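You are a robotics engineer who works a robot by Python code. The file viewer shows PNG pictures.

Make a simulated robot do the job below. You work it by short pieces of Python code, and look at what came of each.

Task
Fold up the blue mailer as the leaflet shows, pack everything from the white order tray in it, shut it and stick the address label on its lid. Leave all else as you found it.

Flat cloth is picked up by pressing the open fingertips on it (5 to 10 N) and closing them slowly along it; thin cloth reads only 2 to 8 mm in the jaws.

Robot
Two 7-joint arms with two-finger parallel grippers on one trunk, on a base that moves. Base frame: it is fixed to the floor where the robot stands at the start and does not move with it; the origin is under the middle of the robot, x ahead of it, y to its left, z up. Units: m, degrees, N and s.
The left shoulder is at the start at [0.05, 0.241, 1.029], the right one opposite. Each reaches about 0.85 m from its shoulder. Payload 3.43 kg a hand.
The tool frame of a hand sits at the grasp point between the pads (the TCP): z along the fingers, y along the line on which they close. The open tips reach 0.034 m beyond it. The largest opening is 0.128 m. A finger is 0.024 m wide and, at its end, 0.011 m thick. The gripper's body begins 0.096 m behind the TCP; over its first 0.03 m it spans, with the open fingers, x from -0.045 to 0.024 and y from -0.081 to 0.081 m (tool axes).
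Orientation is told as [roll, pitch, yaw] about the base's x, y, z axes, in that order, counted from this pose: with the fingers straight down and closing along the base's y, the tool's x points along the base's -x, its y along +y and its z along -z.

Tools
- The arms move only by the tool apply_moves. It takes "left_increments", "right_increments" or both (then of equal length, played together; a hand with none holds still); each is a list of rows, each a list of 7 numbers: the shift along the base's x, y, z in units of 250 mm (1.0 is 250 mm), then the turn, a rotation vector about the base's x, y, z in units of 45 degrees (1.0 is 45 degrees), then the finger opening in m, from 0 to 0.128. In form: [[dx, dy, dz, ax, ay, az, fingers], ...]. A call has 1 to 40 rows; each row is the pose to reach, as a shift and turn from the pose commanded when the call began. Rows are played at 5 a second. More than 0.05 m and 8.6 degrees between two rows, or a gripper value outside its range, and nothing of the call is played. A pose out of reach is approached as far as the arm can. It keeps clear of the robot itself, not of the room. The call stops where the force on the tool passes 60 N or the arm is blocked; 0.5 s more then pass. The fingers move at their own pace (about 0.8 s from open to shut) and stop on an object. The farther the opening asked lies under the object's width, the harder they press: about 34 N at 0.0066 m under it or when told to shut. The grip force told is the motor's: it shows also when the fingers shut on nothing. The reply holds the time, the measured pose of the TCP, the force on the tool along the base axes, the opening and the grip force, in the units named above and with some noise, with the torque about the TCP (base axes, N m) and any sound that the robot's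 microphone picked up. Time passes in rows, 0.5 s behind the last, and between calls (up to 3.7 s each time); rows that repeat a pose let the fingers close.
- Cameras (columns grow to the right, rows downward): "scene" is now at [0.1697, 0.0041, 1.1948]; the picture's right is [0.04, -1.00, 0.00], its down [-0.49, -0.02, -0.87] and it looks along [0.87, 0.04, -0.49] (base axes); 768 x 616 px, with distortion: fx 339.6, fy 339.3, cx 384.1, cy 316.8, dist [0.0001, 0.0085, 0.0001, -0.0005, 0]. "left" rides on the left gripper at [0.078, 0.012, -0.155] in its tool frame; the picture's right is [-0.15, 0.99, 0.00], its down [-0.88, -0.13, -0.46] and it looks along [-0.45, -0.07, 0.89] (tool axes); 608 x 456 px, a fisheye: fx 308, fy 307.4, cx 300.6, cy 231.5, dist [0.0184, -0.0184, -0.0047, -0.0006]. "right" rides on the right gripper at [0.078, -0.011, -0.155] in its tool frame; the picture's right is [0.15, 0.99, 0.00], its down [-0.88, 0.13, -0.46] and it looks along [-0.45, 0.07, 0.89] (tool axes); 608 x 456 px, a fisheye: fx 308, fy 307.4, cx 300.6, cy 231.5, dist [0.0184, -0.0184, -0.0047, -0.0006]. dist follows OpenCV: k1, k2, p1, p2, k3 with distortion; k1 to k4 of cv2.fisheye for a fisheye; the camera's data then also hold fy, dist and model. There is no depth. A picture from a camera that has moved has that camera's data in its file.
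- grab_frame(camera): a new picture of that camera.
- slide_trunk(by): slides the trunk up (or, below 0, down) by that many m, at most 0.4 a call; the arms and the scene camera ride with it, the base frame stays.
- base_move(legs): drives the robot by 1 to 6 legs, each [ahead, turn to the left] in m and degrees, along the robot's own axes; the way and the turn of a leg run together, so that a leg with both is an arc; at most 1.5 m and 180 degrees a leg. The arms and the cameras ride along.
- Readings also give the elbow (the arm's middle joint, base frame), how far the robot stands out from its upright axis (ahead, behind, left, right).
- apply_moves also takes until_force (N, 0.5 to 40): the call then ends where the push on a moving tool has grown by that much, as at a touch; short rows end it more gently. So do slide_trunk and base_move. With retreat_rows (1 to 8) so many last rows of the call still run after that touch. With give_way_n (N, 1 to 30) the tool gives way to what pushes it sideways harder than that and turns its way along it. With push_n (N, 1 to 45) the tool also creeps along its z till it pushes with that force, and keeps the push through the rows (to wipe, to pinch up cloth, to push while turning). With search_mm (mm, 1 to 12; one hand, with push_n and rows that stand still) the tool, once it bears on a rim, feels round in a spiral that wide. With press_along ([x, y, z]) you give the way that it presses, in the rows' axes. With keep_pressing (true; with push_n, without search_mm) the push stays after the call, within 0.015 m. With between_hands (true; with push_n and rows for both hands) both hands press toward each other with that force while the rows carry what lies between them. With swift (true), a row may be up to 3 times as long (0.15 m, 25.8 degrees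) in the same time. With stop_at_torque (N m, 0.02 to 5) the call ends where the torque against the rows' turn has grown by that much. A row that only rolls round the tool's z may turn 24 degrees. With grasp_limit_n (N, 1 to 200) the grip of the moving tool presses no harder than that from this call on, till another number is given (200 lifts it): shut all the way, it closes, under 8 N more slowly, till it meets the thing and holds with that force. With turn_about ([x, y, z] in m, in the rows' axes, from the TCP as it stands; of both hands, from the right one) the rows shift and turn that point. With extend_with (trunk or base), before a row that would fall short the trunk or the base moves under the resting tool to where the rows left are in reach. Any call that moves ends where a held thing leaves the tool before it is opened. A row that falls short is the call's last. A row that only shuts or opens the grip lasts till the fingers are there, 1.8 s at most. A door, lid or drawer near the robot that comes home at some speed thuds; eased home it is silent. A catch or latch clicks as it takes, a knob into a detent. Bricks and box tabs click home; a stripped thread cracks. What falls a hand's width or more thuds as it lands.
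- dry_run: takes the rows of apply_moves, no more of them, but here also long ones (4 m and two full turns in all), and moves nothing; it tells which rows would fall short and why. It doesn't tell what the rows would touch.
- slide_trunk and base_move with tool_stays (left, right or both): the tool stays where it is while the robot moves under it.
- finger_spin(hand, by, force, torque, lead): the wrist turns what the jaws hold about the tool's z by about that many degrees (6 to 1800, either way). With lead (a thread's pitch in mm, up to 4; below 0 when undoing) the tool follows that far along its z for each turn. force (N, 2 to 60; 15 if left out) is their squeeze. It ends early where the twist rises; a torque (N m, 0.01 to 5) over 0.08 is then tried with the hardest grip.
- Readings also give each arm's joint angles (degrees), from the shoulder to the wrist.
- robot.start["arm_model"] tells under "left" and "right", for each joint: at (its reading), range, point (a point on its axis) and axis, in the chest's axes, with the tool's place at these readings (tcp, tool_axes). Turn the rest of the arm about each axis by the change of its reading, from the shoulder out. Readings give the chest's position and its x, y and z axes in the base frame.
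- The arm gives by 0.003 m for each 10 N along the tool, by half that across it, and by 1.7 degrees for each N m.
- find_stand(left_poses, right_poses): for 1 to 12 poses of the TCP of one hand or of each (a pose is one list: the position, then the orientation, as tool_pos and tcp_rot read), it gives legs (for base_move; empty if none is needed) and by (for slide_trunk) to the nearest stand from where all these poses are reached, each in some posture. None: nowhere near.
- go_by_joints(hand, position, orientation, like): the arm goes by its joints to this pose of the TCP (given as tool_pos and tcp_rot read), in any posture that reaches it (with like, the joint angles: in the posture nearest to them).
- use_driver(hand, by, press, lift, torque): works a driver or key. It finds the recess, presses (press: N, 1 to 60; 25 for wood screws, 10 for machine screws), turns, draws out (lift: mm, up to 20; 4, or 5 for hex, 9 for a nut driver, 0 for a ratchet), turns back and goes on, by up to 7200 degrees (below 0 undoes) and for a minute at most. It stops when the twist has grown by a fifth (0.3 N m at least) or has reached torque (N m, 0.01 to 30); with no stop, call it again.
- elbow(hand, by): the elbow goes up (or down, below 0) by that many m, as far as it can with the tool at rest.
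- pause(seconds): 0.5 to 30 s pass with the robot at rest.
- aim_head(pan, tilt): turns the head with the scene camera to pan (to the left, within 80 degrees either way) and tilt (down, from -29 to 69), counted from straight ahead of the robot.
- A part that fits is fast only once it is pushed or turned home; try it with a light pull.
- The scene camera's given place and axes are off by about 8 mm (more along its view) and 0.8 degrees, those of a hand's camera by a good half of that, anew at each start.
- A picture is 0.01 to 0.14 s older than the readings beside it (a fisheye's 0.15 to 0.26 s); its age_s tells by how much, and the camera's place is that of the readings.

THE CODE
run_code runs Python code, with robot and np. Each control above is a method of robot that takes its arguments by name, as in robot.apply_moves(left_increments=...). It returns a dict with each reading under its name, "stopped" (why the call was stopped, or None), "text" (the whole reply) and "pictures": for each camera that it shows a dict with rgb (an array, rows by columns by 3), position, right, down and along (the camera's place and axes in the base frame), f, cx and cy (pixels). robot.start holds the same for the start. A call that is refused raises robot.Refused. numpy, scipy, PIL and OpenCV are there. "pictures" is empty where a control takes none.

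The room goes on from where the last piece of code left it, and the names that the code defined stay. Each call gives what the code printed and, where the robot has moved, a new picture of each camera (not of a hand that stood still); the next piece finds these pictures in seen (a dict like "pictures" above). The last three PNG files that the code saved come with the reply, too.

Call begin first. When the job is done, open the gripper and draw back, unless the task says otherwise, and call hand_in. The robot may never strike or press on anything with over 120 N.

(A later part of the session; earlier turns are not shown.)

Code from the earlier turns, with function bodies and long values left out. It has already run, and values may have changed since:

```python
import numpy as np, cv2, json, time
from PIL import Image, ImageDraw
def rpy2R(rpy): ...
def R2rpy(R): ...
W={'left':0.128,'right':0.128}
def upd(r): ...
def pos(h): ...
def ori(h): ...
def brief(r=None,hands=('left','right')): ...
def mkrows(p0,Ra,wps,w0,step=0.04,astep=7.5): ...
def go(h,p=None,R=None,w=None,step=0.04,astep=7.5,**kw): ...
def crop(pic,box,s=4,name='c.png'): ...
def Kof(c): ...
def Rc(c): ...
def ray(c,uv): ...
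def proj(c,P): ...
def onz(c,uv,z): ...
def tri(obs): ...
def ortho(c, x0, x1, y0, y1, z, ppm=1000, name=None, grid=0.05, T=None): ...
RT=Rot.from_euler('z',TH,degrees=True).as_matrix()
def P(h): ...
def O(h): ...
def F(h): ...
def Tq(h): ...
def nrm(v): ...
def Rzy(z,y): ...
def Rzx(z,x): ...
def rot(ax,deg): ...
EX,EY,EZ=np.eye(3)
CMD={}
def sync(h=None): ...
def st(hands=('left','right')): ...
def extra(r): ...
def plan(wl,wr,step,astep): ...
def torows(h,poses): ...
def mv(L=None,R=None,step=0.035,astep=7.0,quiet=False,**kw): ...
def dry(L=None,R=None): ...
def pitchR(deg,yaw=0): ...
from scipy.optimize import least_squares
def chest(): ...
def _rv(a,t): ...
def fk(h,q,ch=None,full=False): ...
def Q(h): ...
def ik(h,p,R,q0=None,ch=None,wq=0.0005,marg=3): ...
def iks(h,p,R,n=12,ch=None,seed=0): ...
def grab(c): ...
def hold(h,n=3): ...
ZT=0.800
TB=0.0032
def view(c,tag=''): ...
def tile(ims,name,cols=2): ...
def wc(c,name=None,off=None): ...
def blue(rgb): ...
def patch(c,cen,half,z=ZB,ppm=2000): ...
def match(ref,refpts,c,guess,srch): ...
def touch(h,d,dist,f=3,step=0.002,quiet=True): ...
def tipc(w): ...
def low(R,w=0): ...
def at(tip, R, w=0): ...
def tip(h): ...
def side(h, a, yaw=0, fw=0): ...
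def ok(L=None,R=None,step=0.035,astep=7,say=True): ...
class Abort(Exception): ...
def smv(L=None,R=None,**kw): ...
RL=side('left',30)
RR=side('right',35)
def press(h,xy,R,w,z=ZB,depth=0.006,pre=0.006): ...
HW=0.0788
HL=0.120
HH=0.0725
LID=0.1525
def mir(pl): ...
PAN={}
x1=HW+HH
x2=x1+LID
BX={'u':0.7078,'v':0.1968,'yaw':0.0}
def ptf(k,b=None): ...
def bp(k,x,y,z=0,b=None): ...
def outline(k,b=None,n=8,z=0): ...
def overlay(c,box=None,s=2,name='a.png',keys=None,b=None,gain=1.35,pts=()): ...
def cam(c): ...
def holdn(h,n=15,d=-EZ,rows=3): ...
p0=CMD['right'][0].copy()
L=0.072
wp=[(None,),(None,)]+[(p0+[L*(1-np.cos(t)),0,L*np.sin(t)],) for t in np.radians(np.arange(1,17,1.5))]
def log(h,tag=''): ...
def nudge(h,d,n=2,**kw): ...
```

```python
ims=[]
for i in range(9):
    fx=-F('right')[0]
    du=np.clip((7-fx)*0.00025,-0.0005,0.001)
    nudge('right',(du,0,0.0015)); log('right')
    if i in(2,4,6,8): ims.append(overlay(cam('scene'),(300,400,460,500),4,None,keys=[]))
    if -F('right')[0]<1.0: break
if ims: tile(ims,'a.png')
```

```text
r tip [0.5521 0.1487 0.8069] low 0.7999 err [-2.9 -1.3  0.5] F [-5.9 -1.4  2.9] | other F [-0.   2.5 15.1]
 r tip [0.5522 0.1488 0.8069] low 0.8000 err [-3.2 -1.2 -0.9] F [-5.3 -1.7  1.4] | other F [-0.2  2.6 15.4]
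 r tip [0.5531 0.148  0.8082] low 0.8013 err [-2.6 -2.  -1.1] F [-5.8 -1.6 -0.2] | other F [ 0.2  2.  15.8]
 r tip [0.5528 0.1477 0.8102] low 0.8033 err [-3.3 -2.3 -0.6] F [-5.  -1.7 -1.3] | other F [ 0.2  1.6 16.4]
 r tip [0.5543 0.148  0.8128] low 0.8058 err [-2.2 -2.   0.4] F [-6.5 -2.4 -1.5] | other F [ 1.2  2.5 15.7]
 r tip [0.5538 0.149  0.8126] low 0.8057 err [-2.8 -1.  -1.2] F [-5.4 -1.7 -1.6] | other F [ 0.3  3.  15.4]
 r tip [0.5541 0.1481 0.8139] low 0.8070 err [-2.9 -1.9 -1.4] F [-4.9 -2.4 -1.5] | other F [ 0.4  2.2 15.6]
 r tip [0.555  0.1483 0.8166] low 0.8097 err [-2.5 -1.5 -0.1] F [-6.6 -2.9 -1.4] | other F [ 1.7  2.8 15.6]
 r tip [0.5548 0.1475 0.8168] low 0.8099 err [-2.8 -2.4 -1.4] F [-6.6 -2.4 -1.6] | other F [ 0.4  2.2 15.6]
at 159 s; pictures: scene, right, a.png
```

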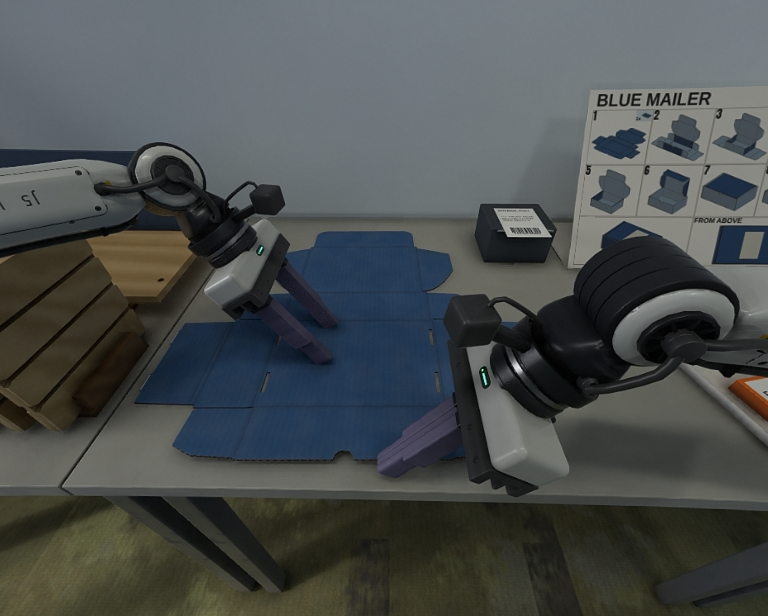

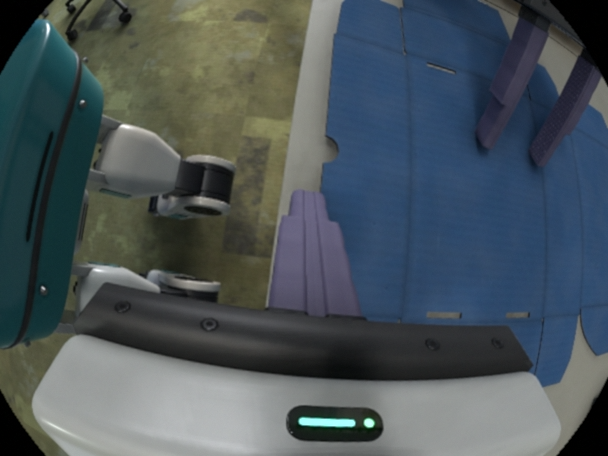

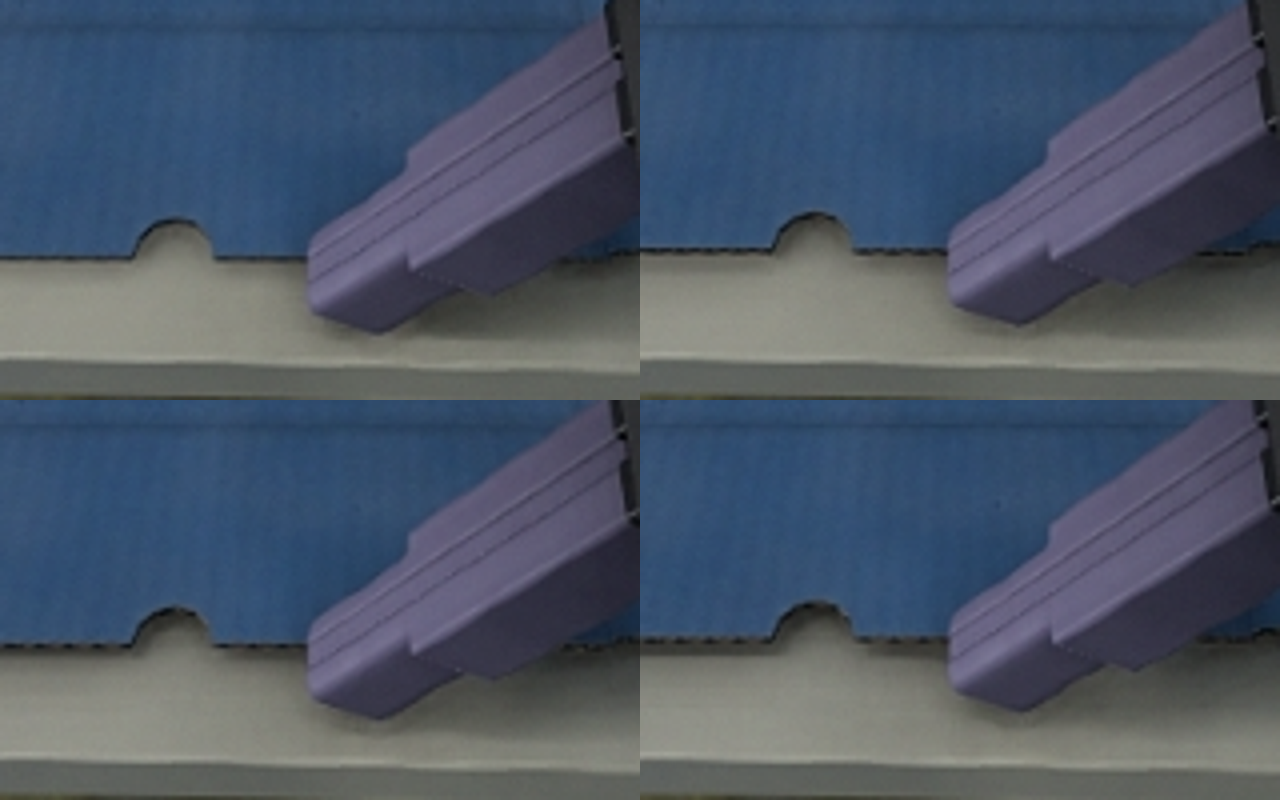

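```python
def arc_fb(h,out,th0,th1,L=0.072,C=5,dth=3,say=True):
    # out: horizontal unit vector from the crease to the flat panel's edge
    out=nrm(out); th=th0
    while th<th1-1e-6:
        t=np.radians(th); er=out*np.cos(t)+EZ*np.sin(t); et=-out*np.sin(t)+EZ*np.cos(t)
        f=F(h); c=f@er
        t2=np.radians(th+dth); er2=out*np.cos(t2)+EZ*np.sin(t2)
        dr=np.clip((c-C)*0.0002,-0.001,0.001)
        nudge(h,L*(er2-er)+dr*er2); th+=dth
        f=F(h); et=-out*np.sin(t2)+EZ*np.cos(t2)
        if say: print('th',th,'tip',tip(h),'C %.1f T %.1f'%(f@er2,-f@et),'F',np.round(f,1))
        if np.linalg.norm(f)<1.0: print('contact lost'); return False
    return True
arc_fb('right',-EX,8,50,C=4.5)
BX.update(front=50,u=0.7135,yaw=1.5)
overlay(cam('scene'),(110,210,600,500),2.6,'a.png');
```

```text
th 11 tip [0.5552 0.1473 0.8193] C 4.0 T 2.6 F [-4.4 -0.9 -1.8]
th 14 tip [0.5563 0.1475 0.8235] C 4.3 T 3.1 F [-4.9 -1.5 -2. ]
th 17 tip [0.5573 0.1471 0.8277] C 4.4 T 4.4 F [-5.5 -1.  -2.9]
th 20 tip [0.562  0.1502 0.8332] C -0.3 T -0.1 F [ 0.3 -0.4  0. ]
contact lost
at 162 s; pictures: scene, right, a.png
```

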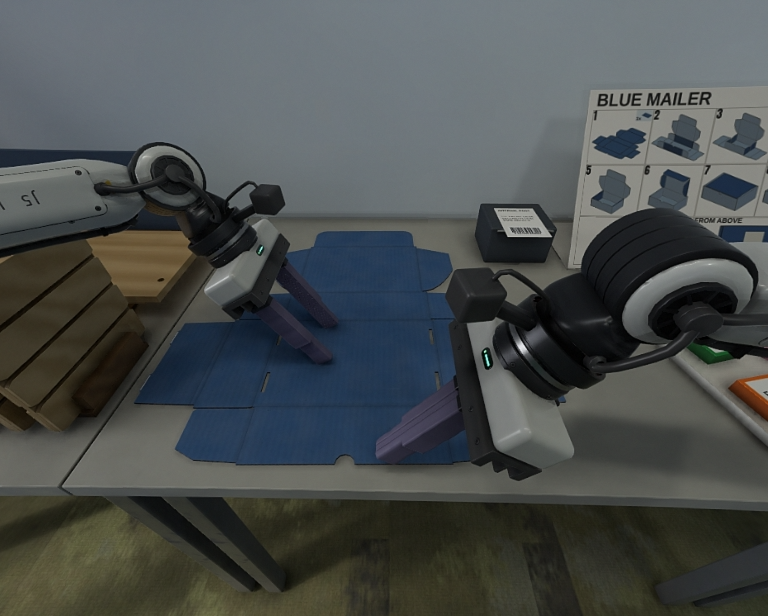

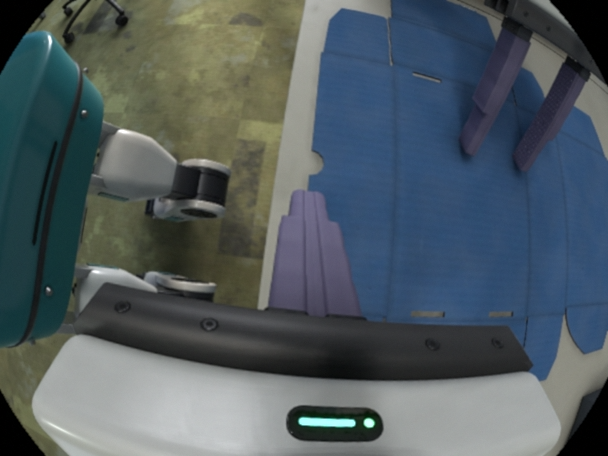

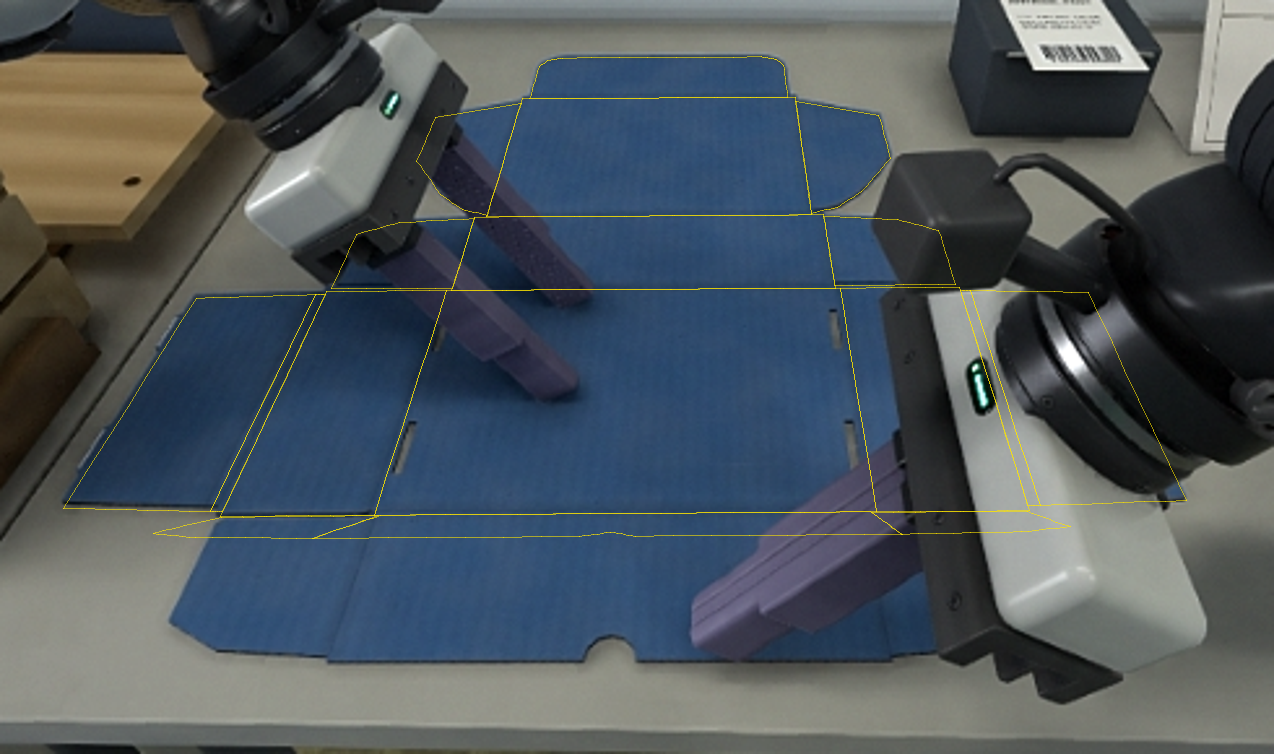

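```python
BX.update(front=0,u=0.7135,yaw=1.4,v=0.196)
sync()
mv(L=[(P('left')+EZ*0.012,)],R=[(at((0.545,0.165,0.83),RR),RR)],quiet=True)
press('left',(0.742,0.185),RL,0.07,depth=0); holdn('left',28,rows=5)
def find_edge(h,inw,C=8,maxd=0.016):
    for i in range(6):
        if F(h)[2]>1.0 and i>0: break
        nudge(h,(0,0,-0.0008))
    log(h,'on table')
    for i in range(int(maxd/0.0012)):
        nudge(h,nrm(inw)*0.0012)
        if -F(h)@nrm(inw)>C+0.6*max(F(h)[2],0): break
    log(h,'at edge')
mv(R=[(at((0.546,0.165,0.81),RR),RR),(at((0.546,0.165,0.801),RR),RR),(None,),(None,)],quiet=True); log('right')
find_edge('right',EX)
nudge('right',(0,0,0.002)); log('right')
arc_fb('right',-EX,0,48,C=9,dth=4)
BX.update(front=48)
overlay(cam('scene'),(110,210,600,500),2.6,'a.png');
```

```text
left touch at z 0.804 True F [0.  0.3 0.8]
t 166.1 stopped: None
  l P [0.7394 0.2036 0.8391] err [0. 0. 0.] [0. 0. 0.] F [-3.9  5.  29. ] w 0.07 gf 0.0 q [  99   34 -100   85  -60   63  -47]
 r tip [0.5462 0.1652 0.8089] low 0.8021 err [0.1 0.3 1.2] F [-0.1 -0.   0.1] | other F [-4.   4.7 28.9]
on table r tip [0.5455 0.1653 0.8068] low 0.7999 err [-0.6  0.5  1.5] F [ 0.4 -1.1  1.4] | other F [-3.5  5.  27.2]
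at edge r tip [0.5558 0.163  0.8062] low 0.7993 err [-5.3 -1.7  1. ] F [-11.2  -5.5   3.9] | other F [-1.3  5.3 27.7]
 r tip [0.5561 0.1632 0.8065] low 0.7996 err [-5.  -1.5 -0.7] F [-9.9 -3.1  0.6] | other F [ 0.   5.6 27.2]
th 4 tip [0.5562 0.1637 0.8117] C 10.3 T 0.7 F [-10.4  -3.6   0. ]
th 8 tip [0.5568 0.1643 0.8161] C 7.8 T 1.3 F [-7.9 -1.5 -0.2]
th 12 tip [0.5581 0.1635 0.8222] C 7.6 T 3.3 F [-8.2 -0.6 -1.6]
th 16 tip [0.5601 0.1645 0.8266] C 7.3 T 4.2 F [-8.2 -2.4 -2. ]
th 20 tip [0.5594 0.1628 0.8312] C 7.1 T 4.3 F [-8.1 -0.8 -1.6]
th 24 tip [0.5623 0.1629 0.8346] C 7.7 T 5.3 F [-9.2 -3.2 -1.7]
th 28 tip [0.5645 0.1644 0.8395] C 8.8 T 3.5 F [-9.4 -3.9  1. ]
th 32 tip [0.5676 0.1639 0.8452] C 9.2 T 4.8 F [-10.3  -3.8   0.8]
th 36 tip [0.5711 0.1639 0.8493] C 8.4 T 4.0 F [-9.2 -3.5  1.7]
th 40 tip [0.5744 0.1648 0.8544] C 9.5 T 3.9 F [-9.8 -4.3  3.1]
th 44 tip [0.5788 0.1643 0.8583] C 8.5 T 4.4 F [-9.2 -2.1  2.7]
th 48 tip [0.5817 0.1653 0.8622] C 9.2 T 4.3 F [-9.4 -1.6  4. ]
at 188 s; pictures: scene, right, left, a.png
```

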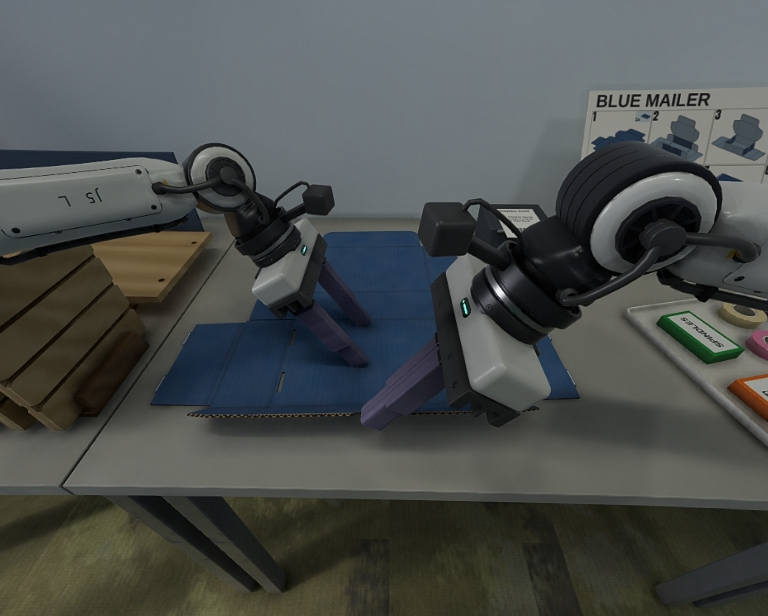

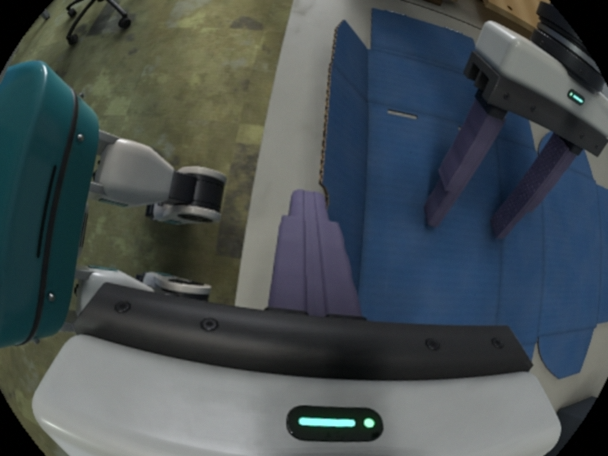

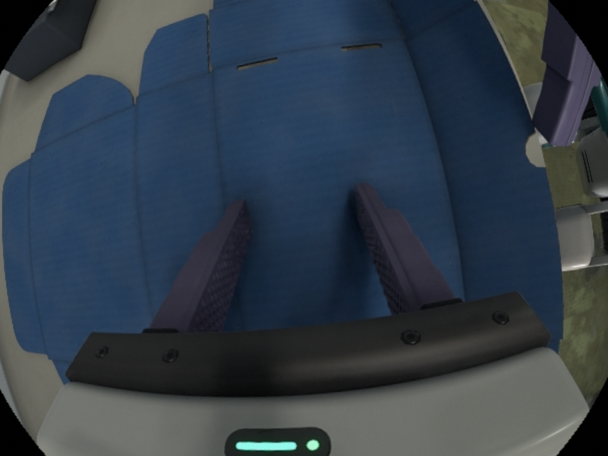

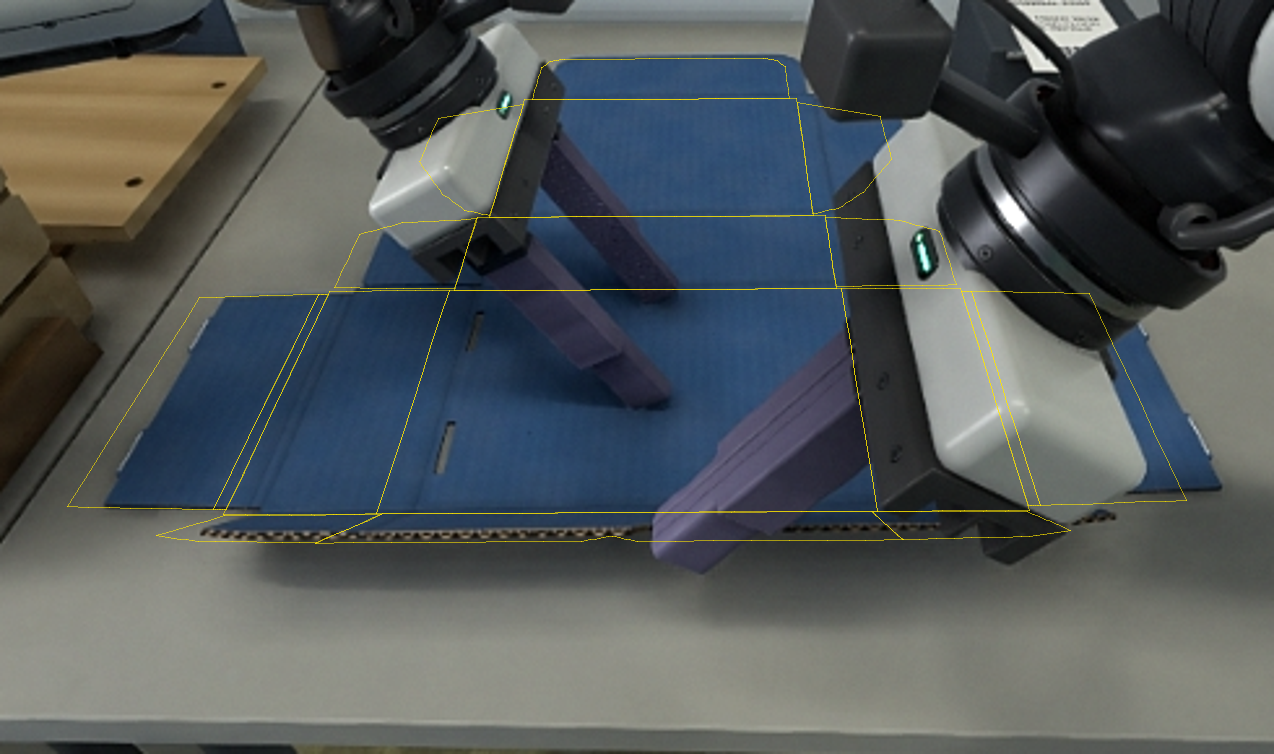

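```python
BX.update(u=0.7135,v=0.1765,yaw=1.3)
arc_fb('right',-EX,48,64,C=3,dth=4)
uc=0.6347
for ut in (0.603,0.612,0.622,0.631,0.639):
    zt=max(0.853,P('right')[2]+low(RR)-0.004)
    mv(R=[(at((ut,0.165,zt),RR),RR),(None,),(None,)],step=0.005,quiet=True); log('right')
A1=cam('scene'); B1=cam('right')
mv(R=[(at((0.60,0.165,0.853),RR),RR),(None,),(None,)],step=0.01,quiet=True); log('right')
BX['front']=108
overlay(A1,(110,210,600,500),2.6,'a.png',keys=['base','front','feL','feR','sideL','inL'])
BX['front']=90
overlay(cam('scene'),(110,210,600,500),2.6,'b.png',keys=['base','front','feL','feR','sideL','inL']);
overlay(cam('right'),(200,0,608,340),2.6,'c.png',keys=['base','front','feL','feR','sideL','inL']);
```

```text
th 52 tip [0.5854 0.1639 0.8648] C 7.7 T 3.6 F [-7.6 -1.4  3.9]
th 56 tip [0.5895 0.1637 0.8696] C 5.2 T 3.2 F [-5.5 -1.4  2.5]
th 60 tip [0.5933 0.1652 0.8703] C 4.0 T 3.5 F [-5.  -1.1  1.7]
th 64 tip [0.5991 0.165  0.8737] C 4.0 T 2.7 F [-4.2 -1.8  2.4]
 r tip [0.5989 0.1666 0.8723] low 0.8654 err [-3.9  1.7  2.5] F [-6.9 -1.9  6.9] | other F [ 1.3  4.4 25.9]
 r tip [0.609  0.1648 0.8711] low 0.8642 err [-2.9 -0.2  2.8] F [-5.3 -0.2  4. ] | other F [ 1.2  3.7 25.8]
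 r tip [0.6203 0.1668 0.8693] low 0.8624 err [-1.7  1.8  2.2] F [-4.   2.   3.8] | other F [ 0.4  4.5 27.1]
 r tip [0.6298 0.1653 0.8689] low 0.8620 err [-1.   0.3  3.6] F [-3.3  0.7  3.4] | other F [-1.9  3.  27.4]
 r tip [0.638  0.1653 0.8671] low 0.8602 err [-0.9  0.4  2.2] F [-3.3 -0.4  1.3] | other F [ 0.9  4.1 27. ]
 r tip [0.5992 0.1648 0.8604] low 0.8536 err [-0.9 -0.1  0.7] F [-0.6 -0.  -0.3] | other F [-1.3  3.9 27.8]
at 197 s; pictures: scene, right, a.png, b.png, c.png
```

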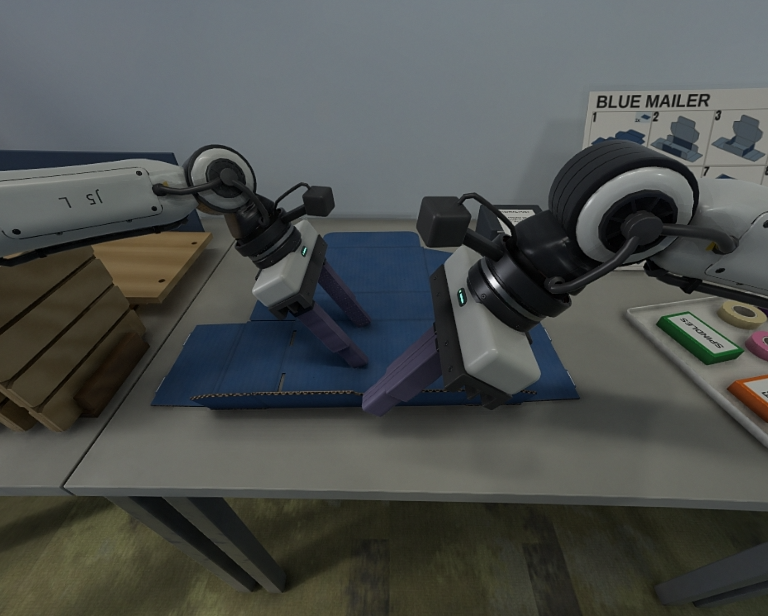

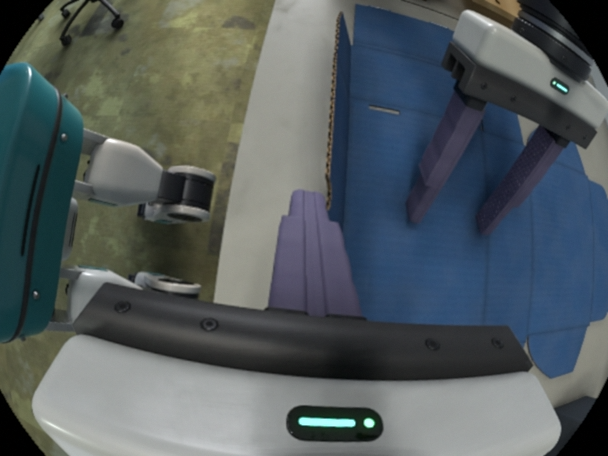

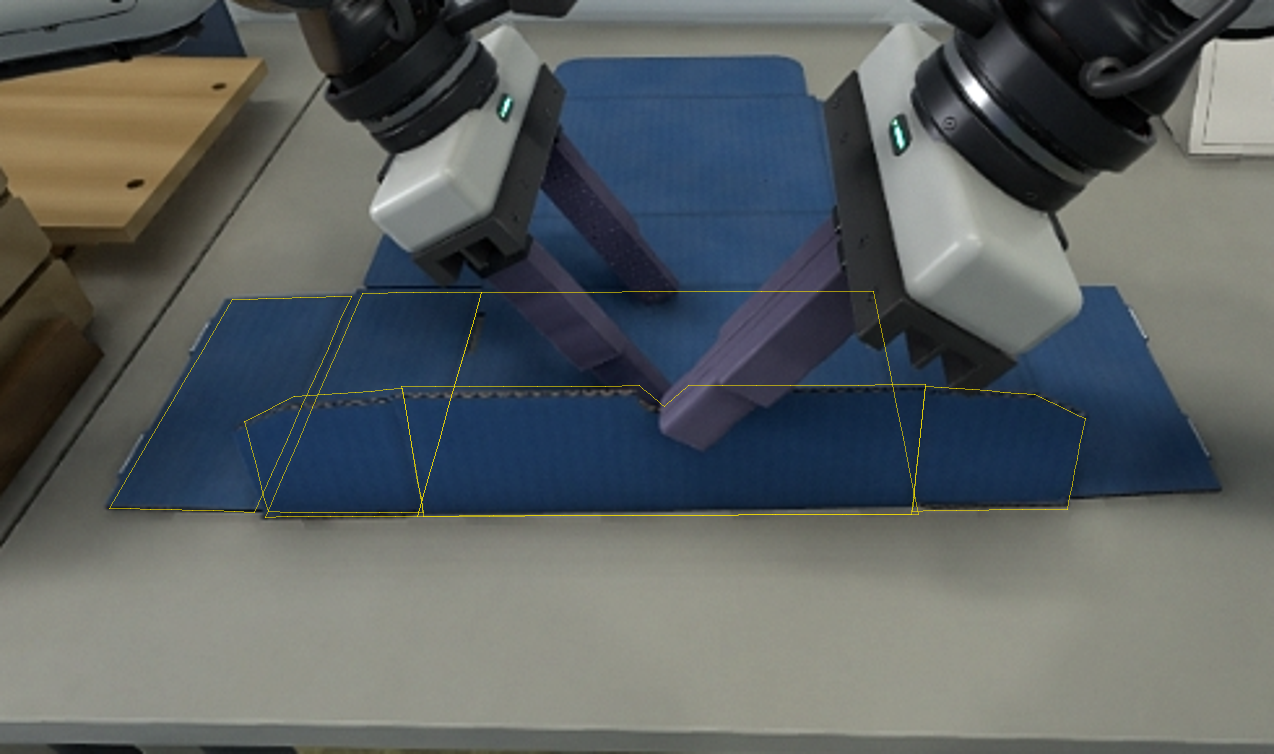

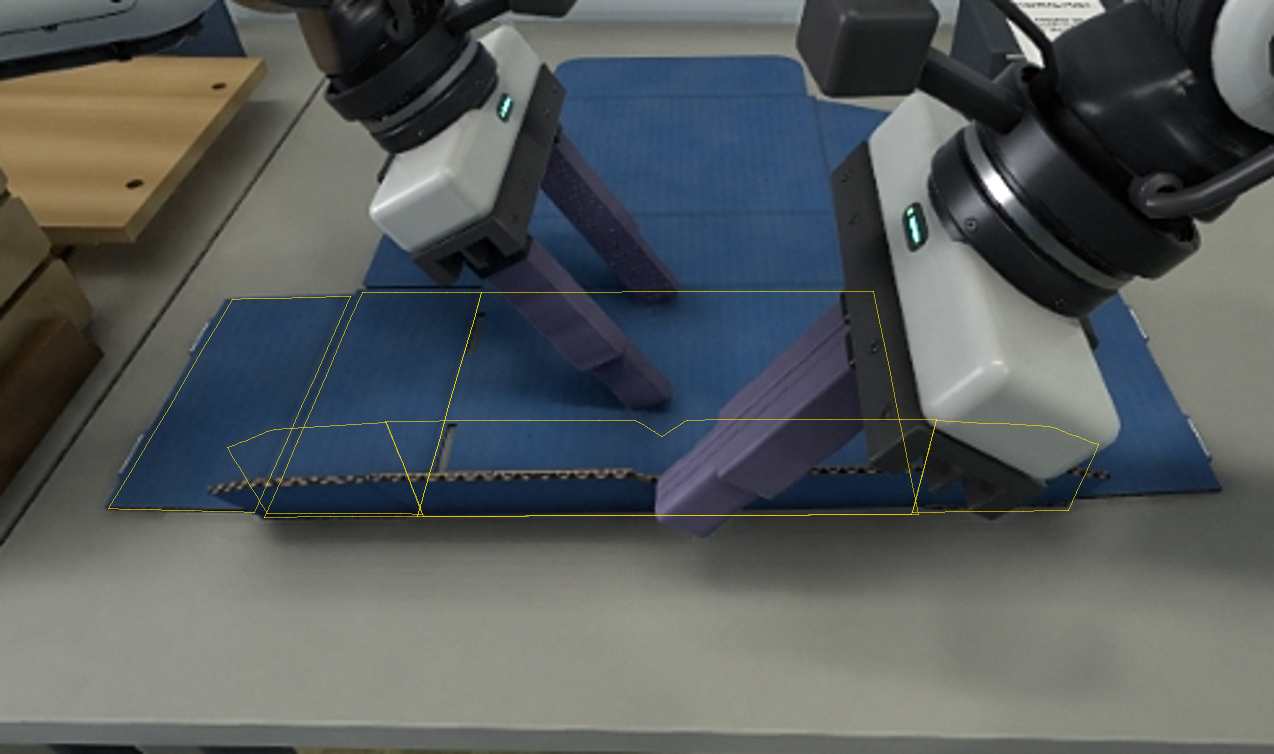

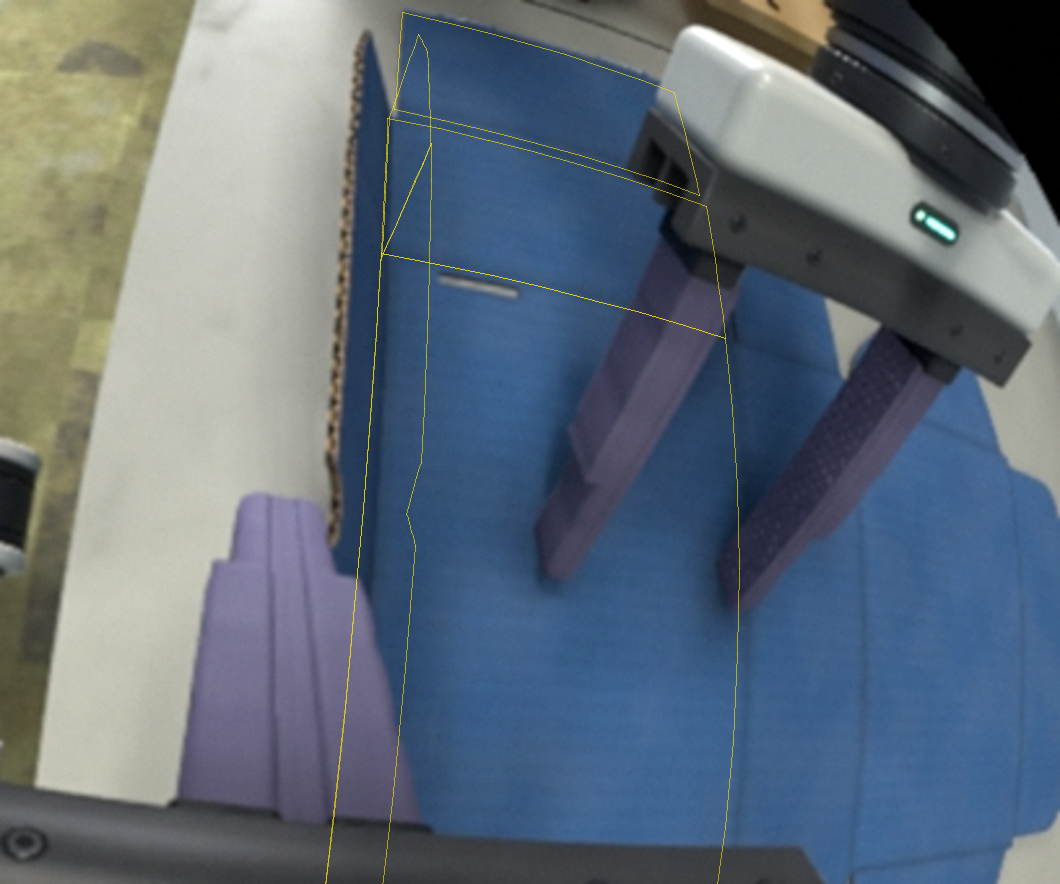

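```python
def release(h,dz=0.035):
    sync(h); mv(**{h[0].upper():[(CMD[h][0]+EZ*dz,),(None,)]},step=0.012,quiet=True); sync(h); print('released',h,tip(h),np.round(F(h),1))
def fit(obs,keys,b=None,say=True):
    b=b if b is not None else BX
    sc=np.array([0.001 if k in('u','v') else 1 for k in keys])
    def res(x):
        bb=dict(b); bb.update(dict(zip(keys,x*sc))); rr=[]
        for o in obs:
            c,k,uv=o[:3]
            if len(o)>3: rr+=list(proj(c,bp(k,*o[3],b=bb))-uv)
            else:
                pl=proj(c,outline(k,bb,12)); a=pl[:-1]; d=pl[1:]-a; t=np.clip(((uv-a)*d).sum(1)/((d*d).sum(1)+1e-9),0,1)
                rr.append(np.linalg.norm(a+d*t[:,None]-uv,axis=1).min())
        return np.array(rr)
    s=least_squares(res,np.array([b[k] for k in keys])/sc,diff_step=None)
    b.update(dict(zip(keys,s.x*sc)))
    if say: print({k:round(float(b[k]),4 if k in 'uv' else 1) for k in keys},'res',np.round(s.fun,1))
def px(x,y,box=(110,210),s=2.6): return np.array([x/s+box[0]-0.5,y/s+box[1]-0.5])
b=dict(BX); b['front']=104; fit([(A1,'front',px(500,393)),(A1,'front',px(850,388))],['front'],b)
b['front']=70; fit([(cam('scene'),'front',px(500,475)),(cam('scene'),'front',px(850,469))],['front'],b)
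release('left')
press('left',(0.762,0.20),RL,0.035,depth=0); holdn('left',18,rows=4)
def push_front(th,v=0.145,r=0.058):
    t=np.radians(th); return at((uc-r*np.cos(t)-0.0016*np.sin(t)-0.011,v,ZT+0.0016+r*np.sin(t)-0.0016*np.cos(t)),RR)
mv(R=[(push_front(62),)]+[(push_front(t),) for t in range(70,131,6)]+[(None,),(None,)],step=0.007,quiet=True); log('right')
A1=cam('scene')
mv(R=[(push_front(t),) for t in range(120,60,-10)]+[(None,),(None,)],step=0.015,quiet=True); log('right')
BX['front']=130
overlay(A1,(110,210,600,500),2.6,'a.png',keys=['base','front','feL','feR','sideL','inL'])
BX['front']=90; A2=cam('scene')
overlay(A2,(110,210,600,500),2.6,'b.png',keys=['base','front','feL','feR','sideL','inL']);
```

```text
{'front': 104.9} res [0.7 0.7]
{'front': 70.8} res [0.9 0.9]
released left [0.741  0.1856 0.8275] [ 0.4 -0.1 -0.1]
left touch at z 0.8027 True F [ 0.4 -0.4  0.9]
t 201.8 stopped: None
  l P [0.762  0.2165 0.8379] err [0. 0. 0.] [0. 0. 0.] F [-2.9  3.5 17.9] w 0.0348 gf 0.1 q [ 97  32 -99  78 -60  67 -52]
 r tip [0.6601 0.1451 0.8573] low 0.8503 err [ 0.3 -0.   3.3] F [-1.3  2.2  5.4] | other F [-2.3  3.5 18.2]
 r tip [0.6031 0.1432 0.8629] low 0.8561 err [ 0.7 -1.6  0.6] F [-0.3  0.3 -0.4] | other F [-2.8  3.8 17.3]
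at 207 s; pictures: scene, right, left, a.png, b.png
```

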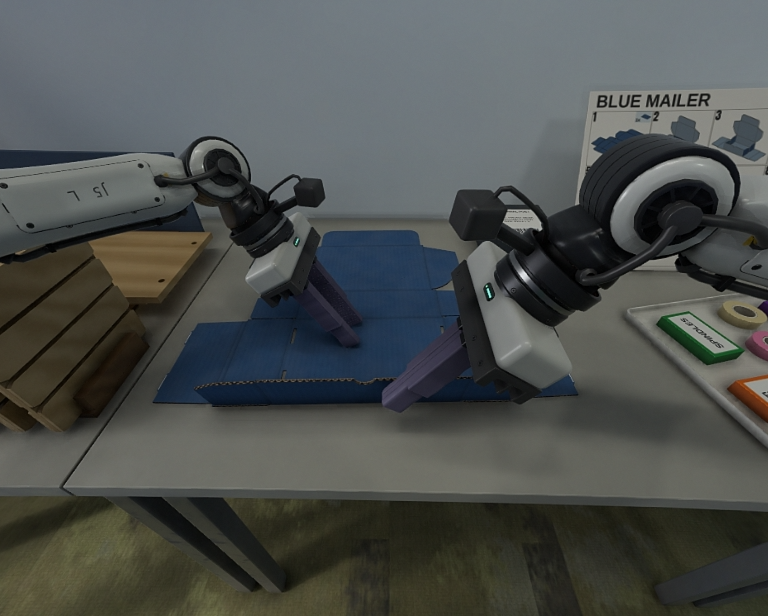

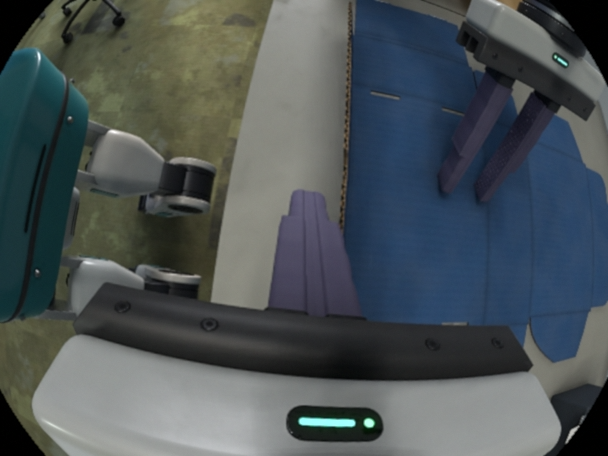

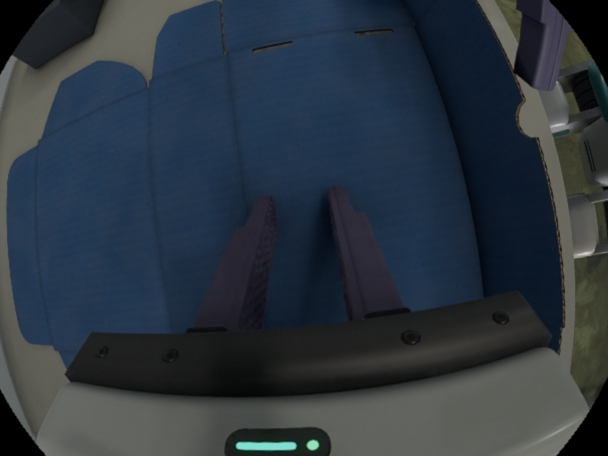

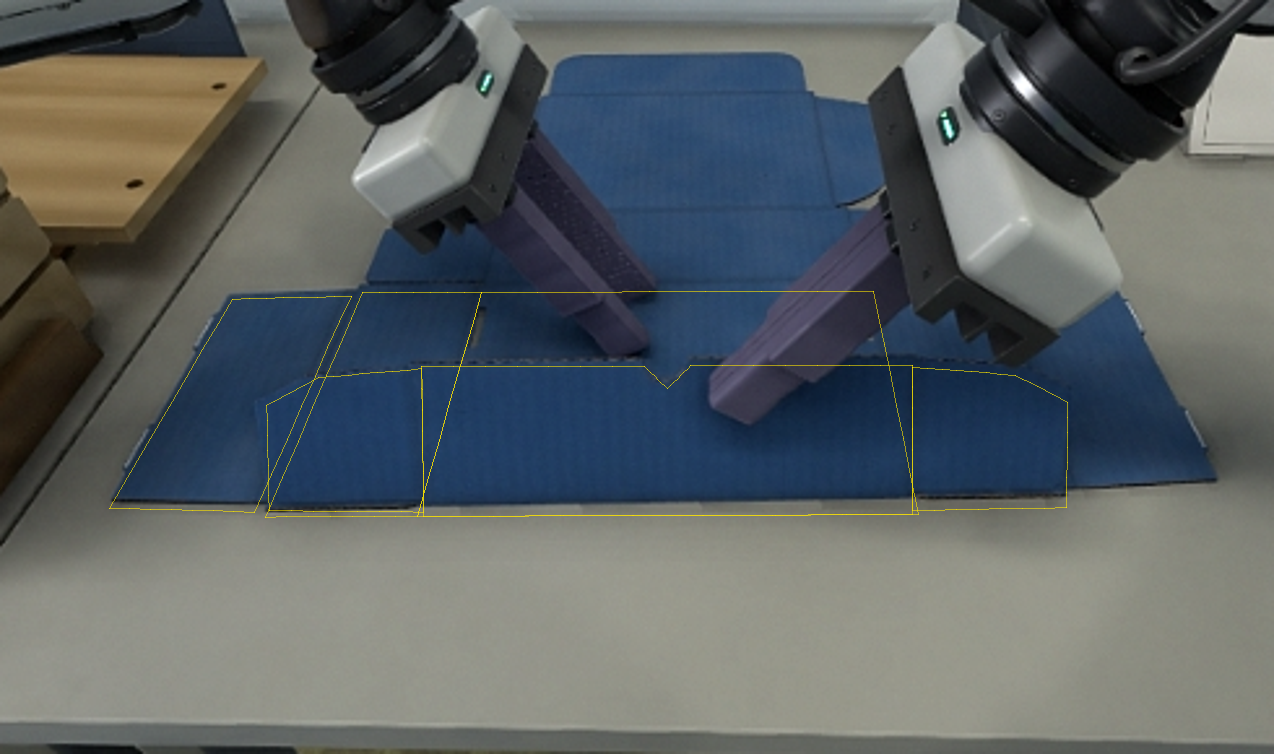

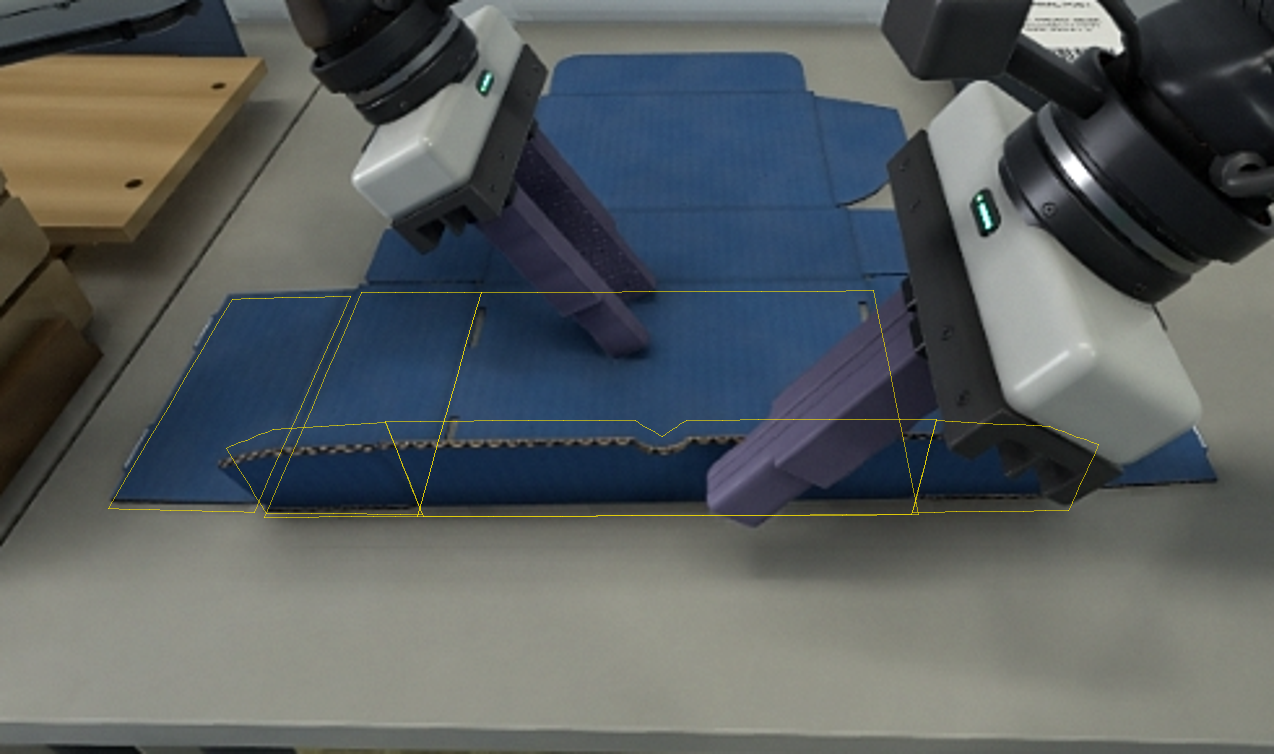

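```python
fit([(A2,'inL',px(112,500),(-.0735,.270)),(A2,'inR',px(1215,480),(-.0735,-.270)),(A2,'inL',px(230,295),(.0735,.270)),(A2,'wingR',px(898,108),(x1+.125,-.172))],['u','v','yaw'])
b=dict(BX); b['front']=124; fit([(A1,'front',px(500,361)),(A1,'front',px(740,357))],['front'],b)
BX['front']=80; fit([(A2,'front',px(500,442)),(A2,'front',px(720,439))],['front'])
upd(robot.pause(seconds=20))
A3=cam('scene'); overlay(A3,(110,210,600,500),2.6,'b.png');
```

```text
{'u': 0.7226, 'v': 0.1781, 'yaw': 2.3} res [ 0.3  0.2 -0.1  0.2  0.3 -0.3 -0.8  0.7]
{'front': 118.9} res [0. 0.]
{'front': 75.8} res [0.2 0.2]
at 227 s; pictures: scene, b.png
```

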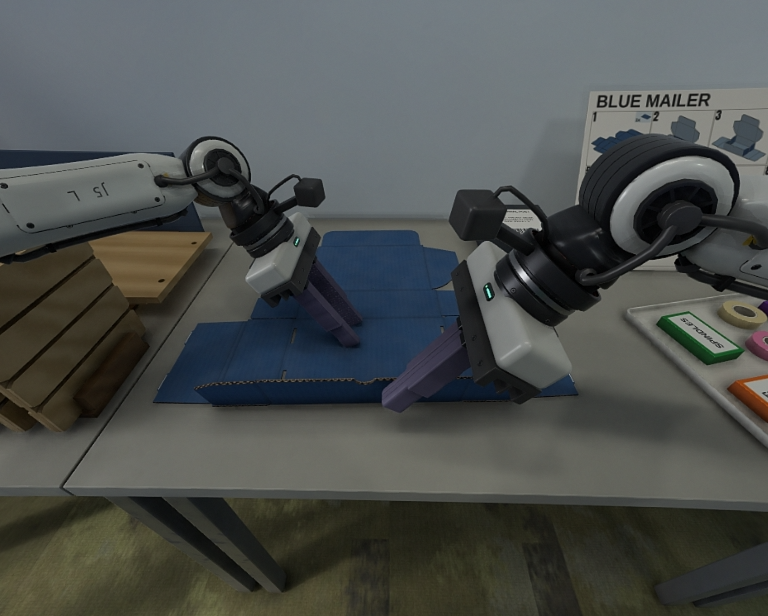

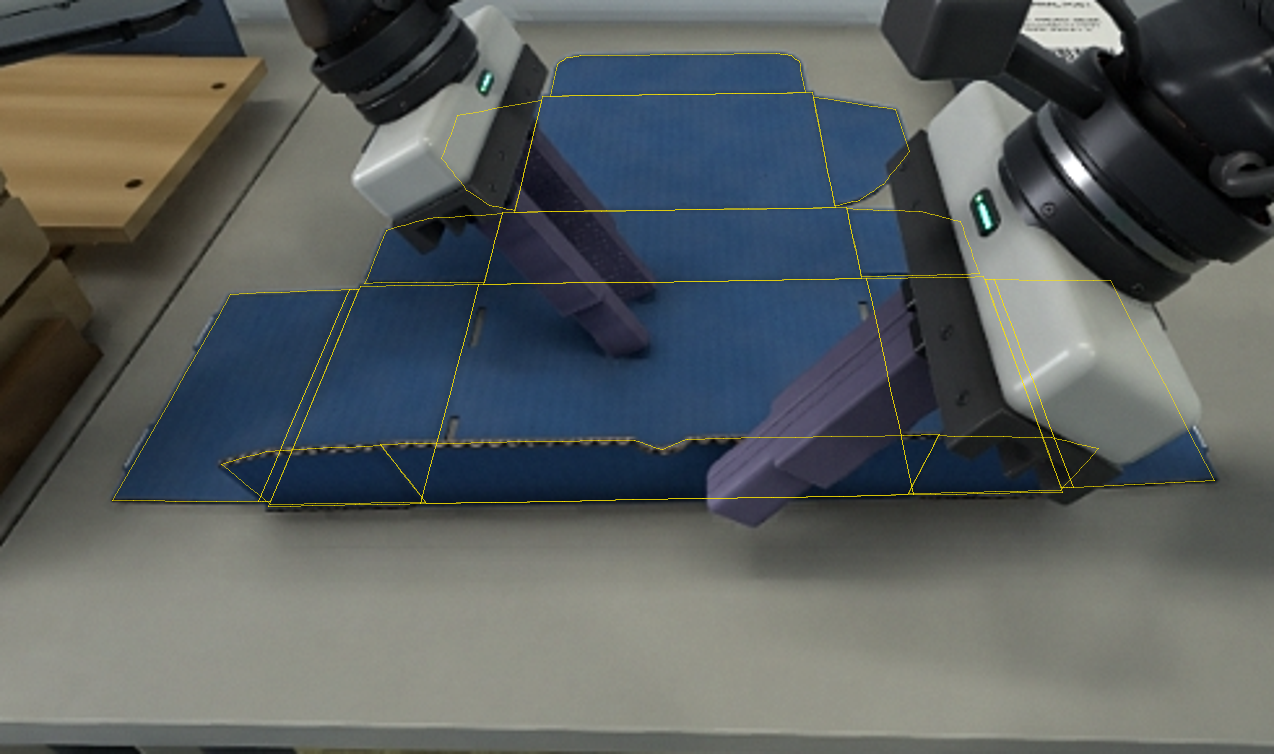

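```python
uc=0.6455
mv(R=[(push_front(66,r=0.06),)]+[(push_front(t,r=0.06),) for t in range(75,146,7)]+[(None,),(None,)],step=0.007,quiet=True); log('right')
A1=cam('scene'); B1=cam('right')
mv(R=[(push_front(t,r=0.06),) for t in range(135,60,-10)]+[(None,),(None,)],step=0.015,quiet=True); log('right')
b=dict(BX); b['front']=142
overlay(B1,(200,0,608,340),2.6,'a.png',keys=['base','front','feL','feR','sideL','inL'],b=b)
BX['front']=90; A2=cam('scene')
overlay(A2,(110,210,600,500),2.6,'b.png',keys=['base','front','feL','feR','sideL','inL','inR']);
```

```text
r tip [0.6796 0.145  0.8482] low 0.8413 err [-3.  -0.   3.9] F [-6.5  1.8  6.7] | other F [ 0.6  1.2 17.4]
 r tip [0.607  0.1432 0.8622] low 0.8554 err [-0.8 -1.6  0.2] F [ 0.2 -0.5 -0.3] | other F [-0.7  1.6 18.3]
at 235 s; pictures: scene, right, a.png, b.png
```

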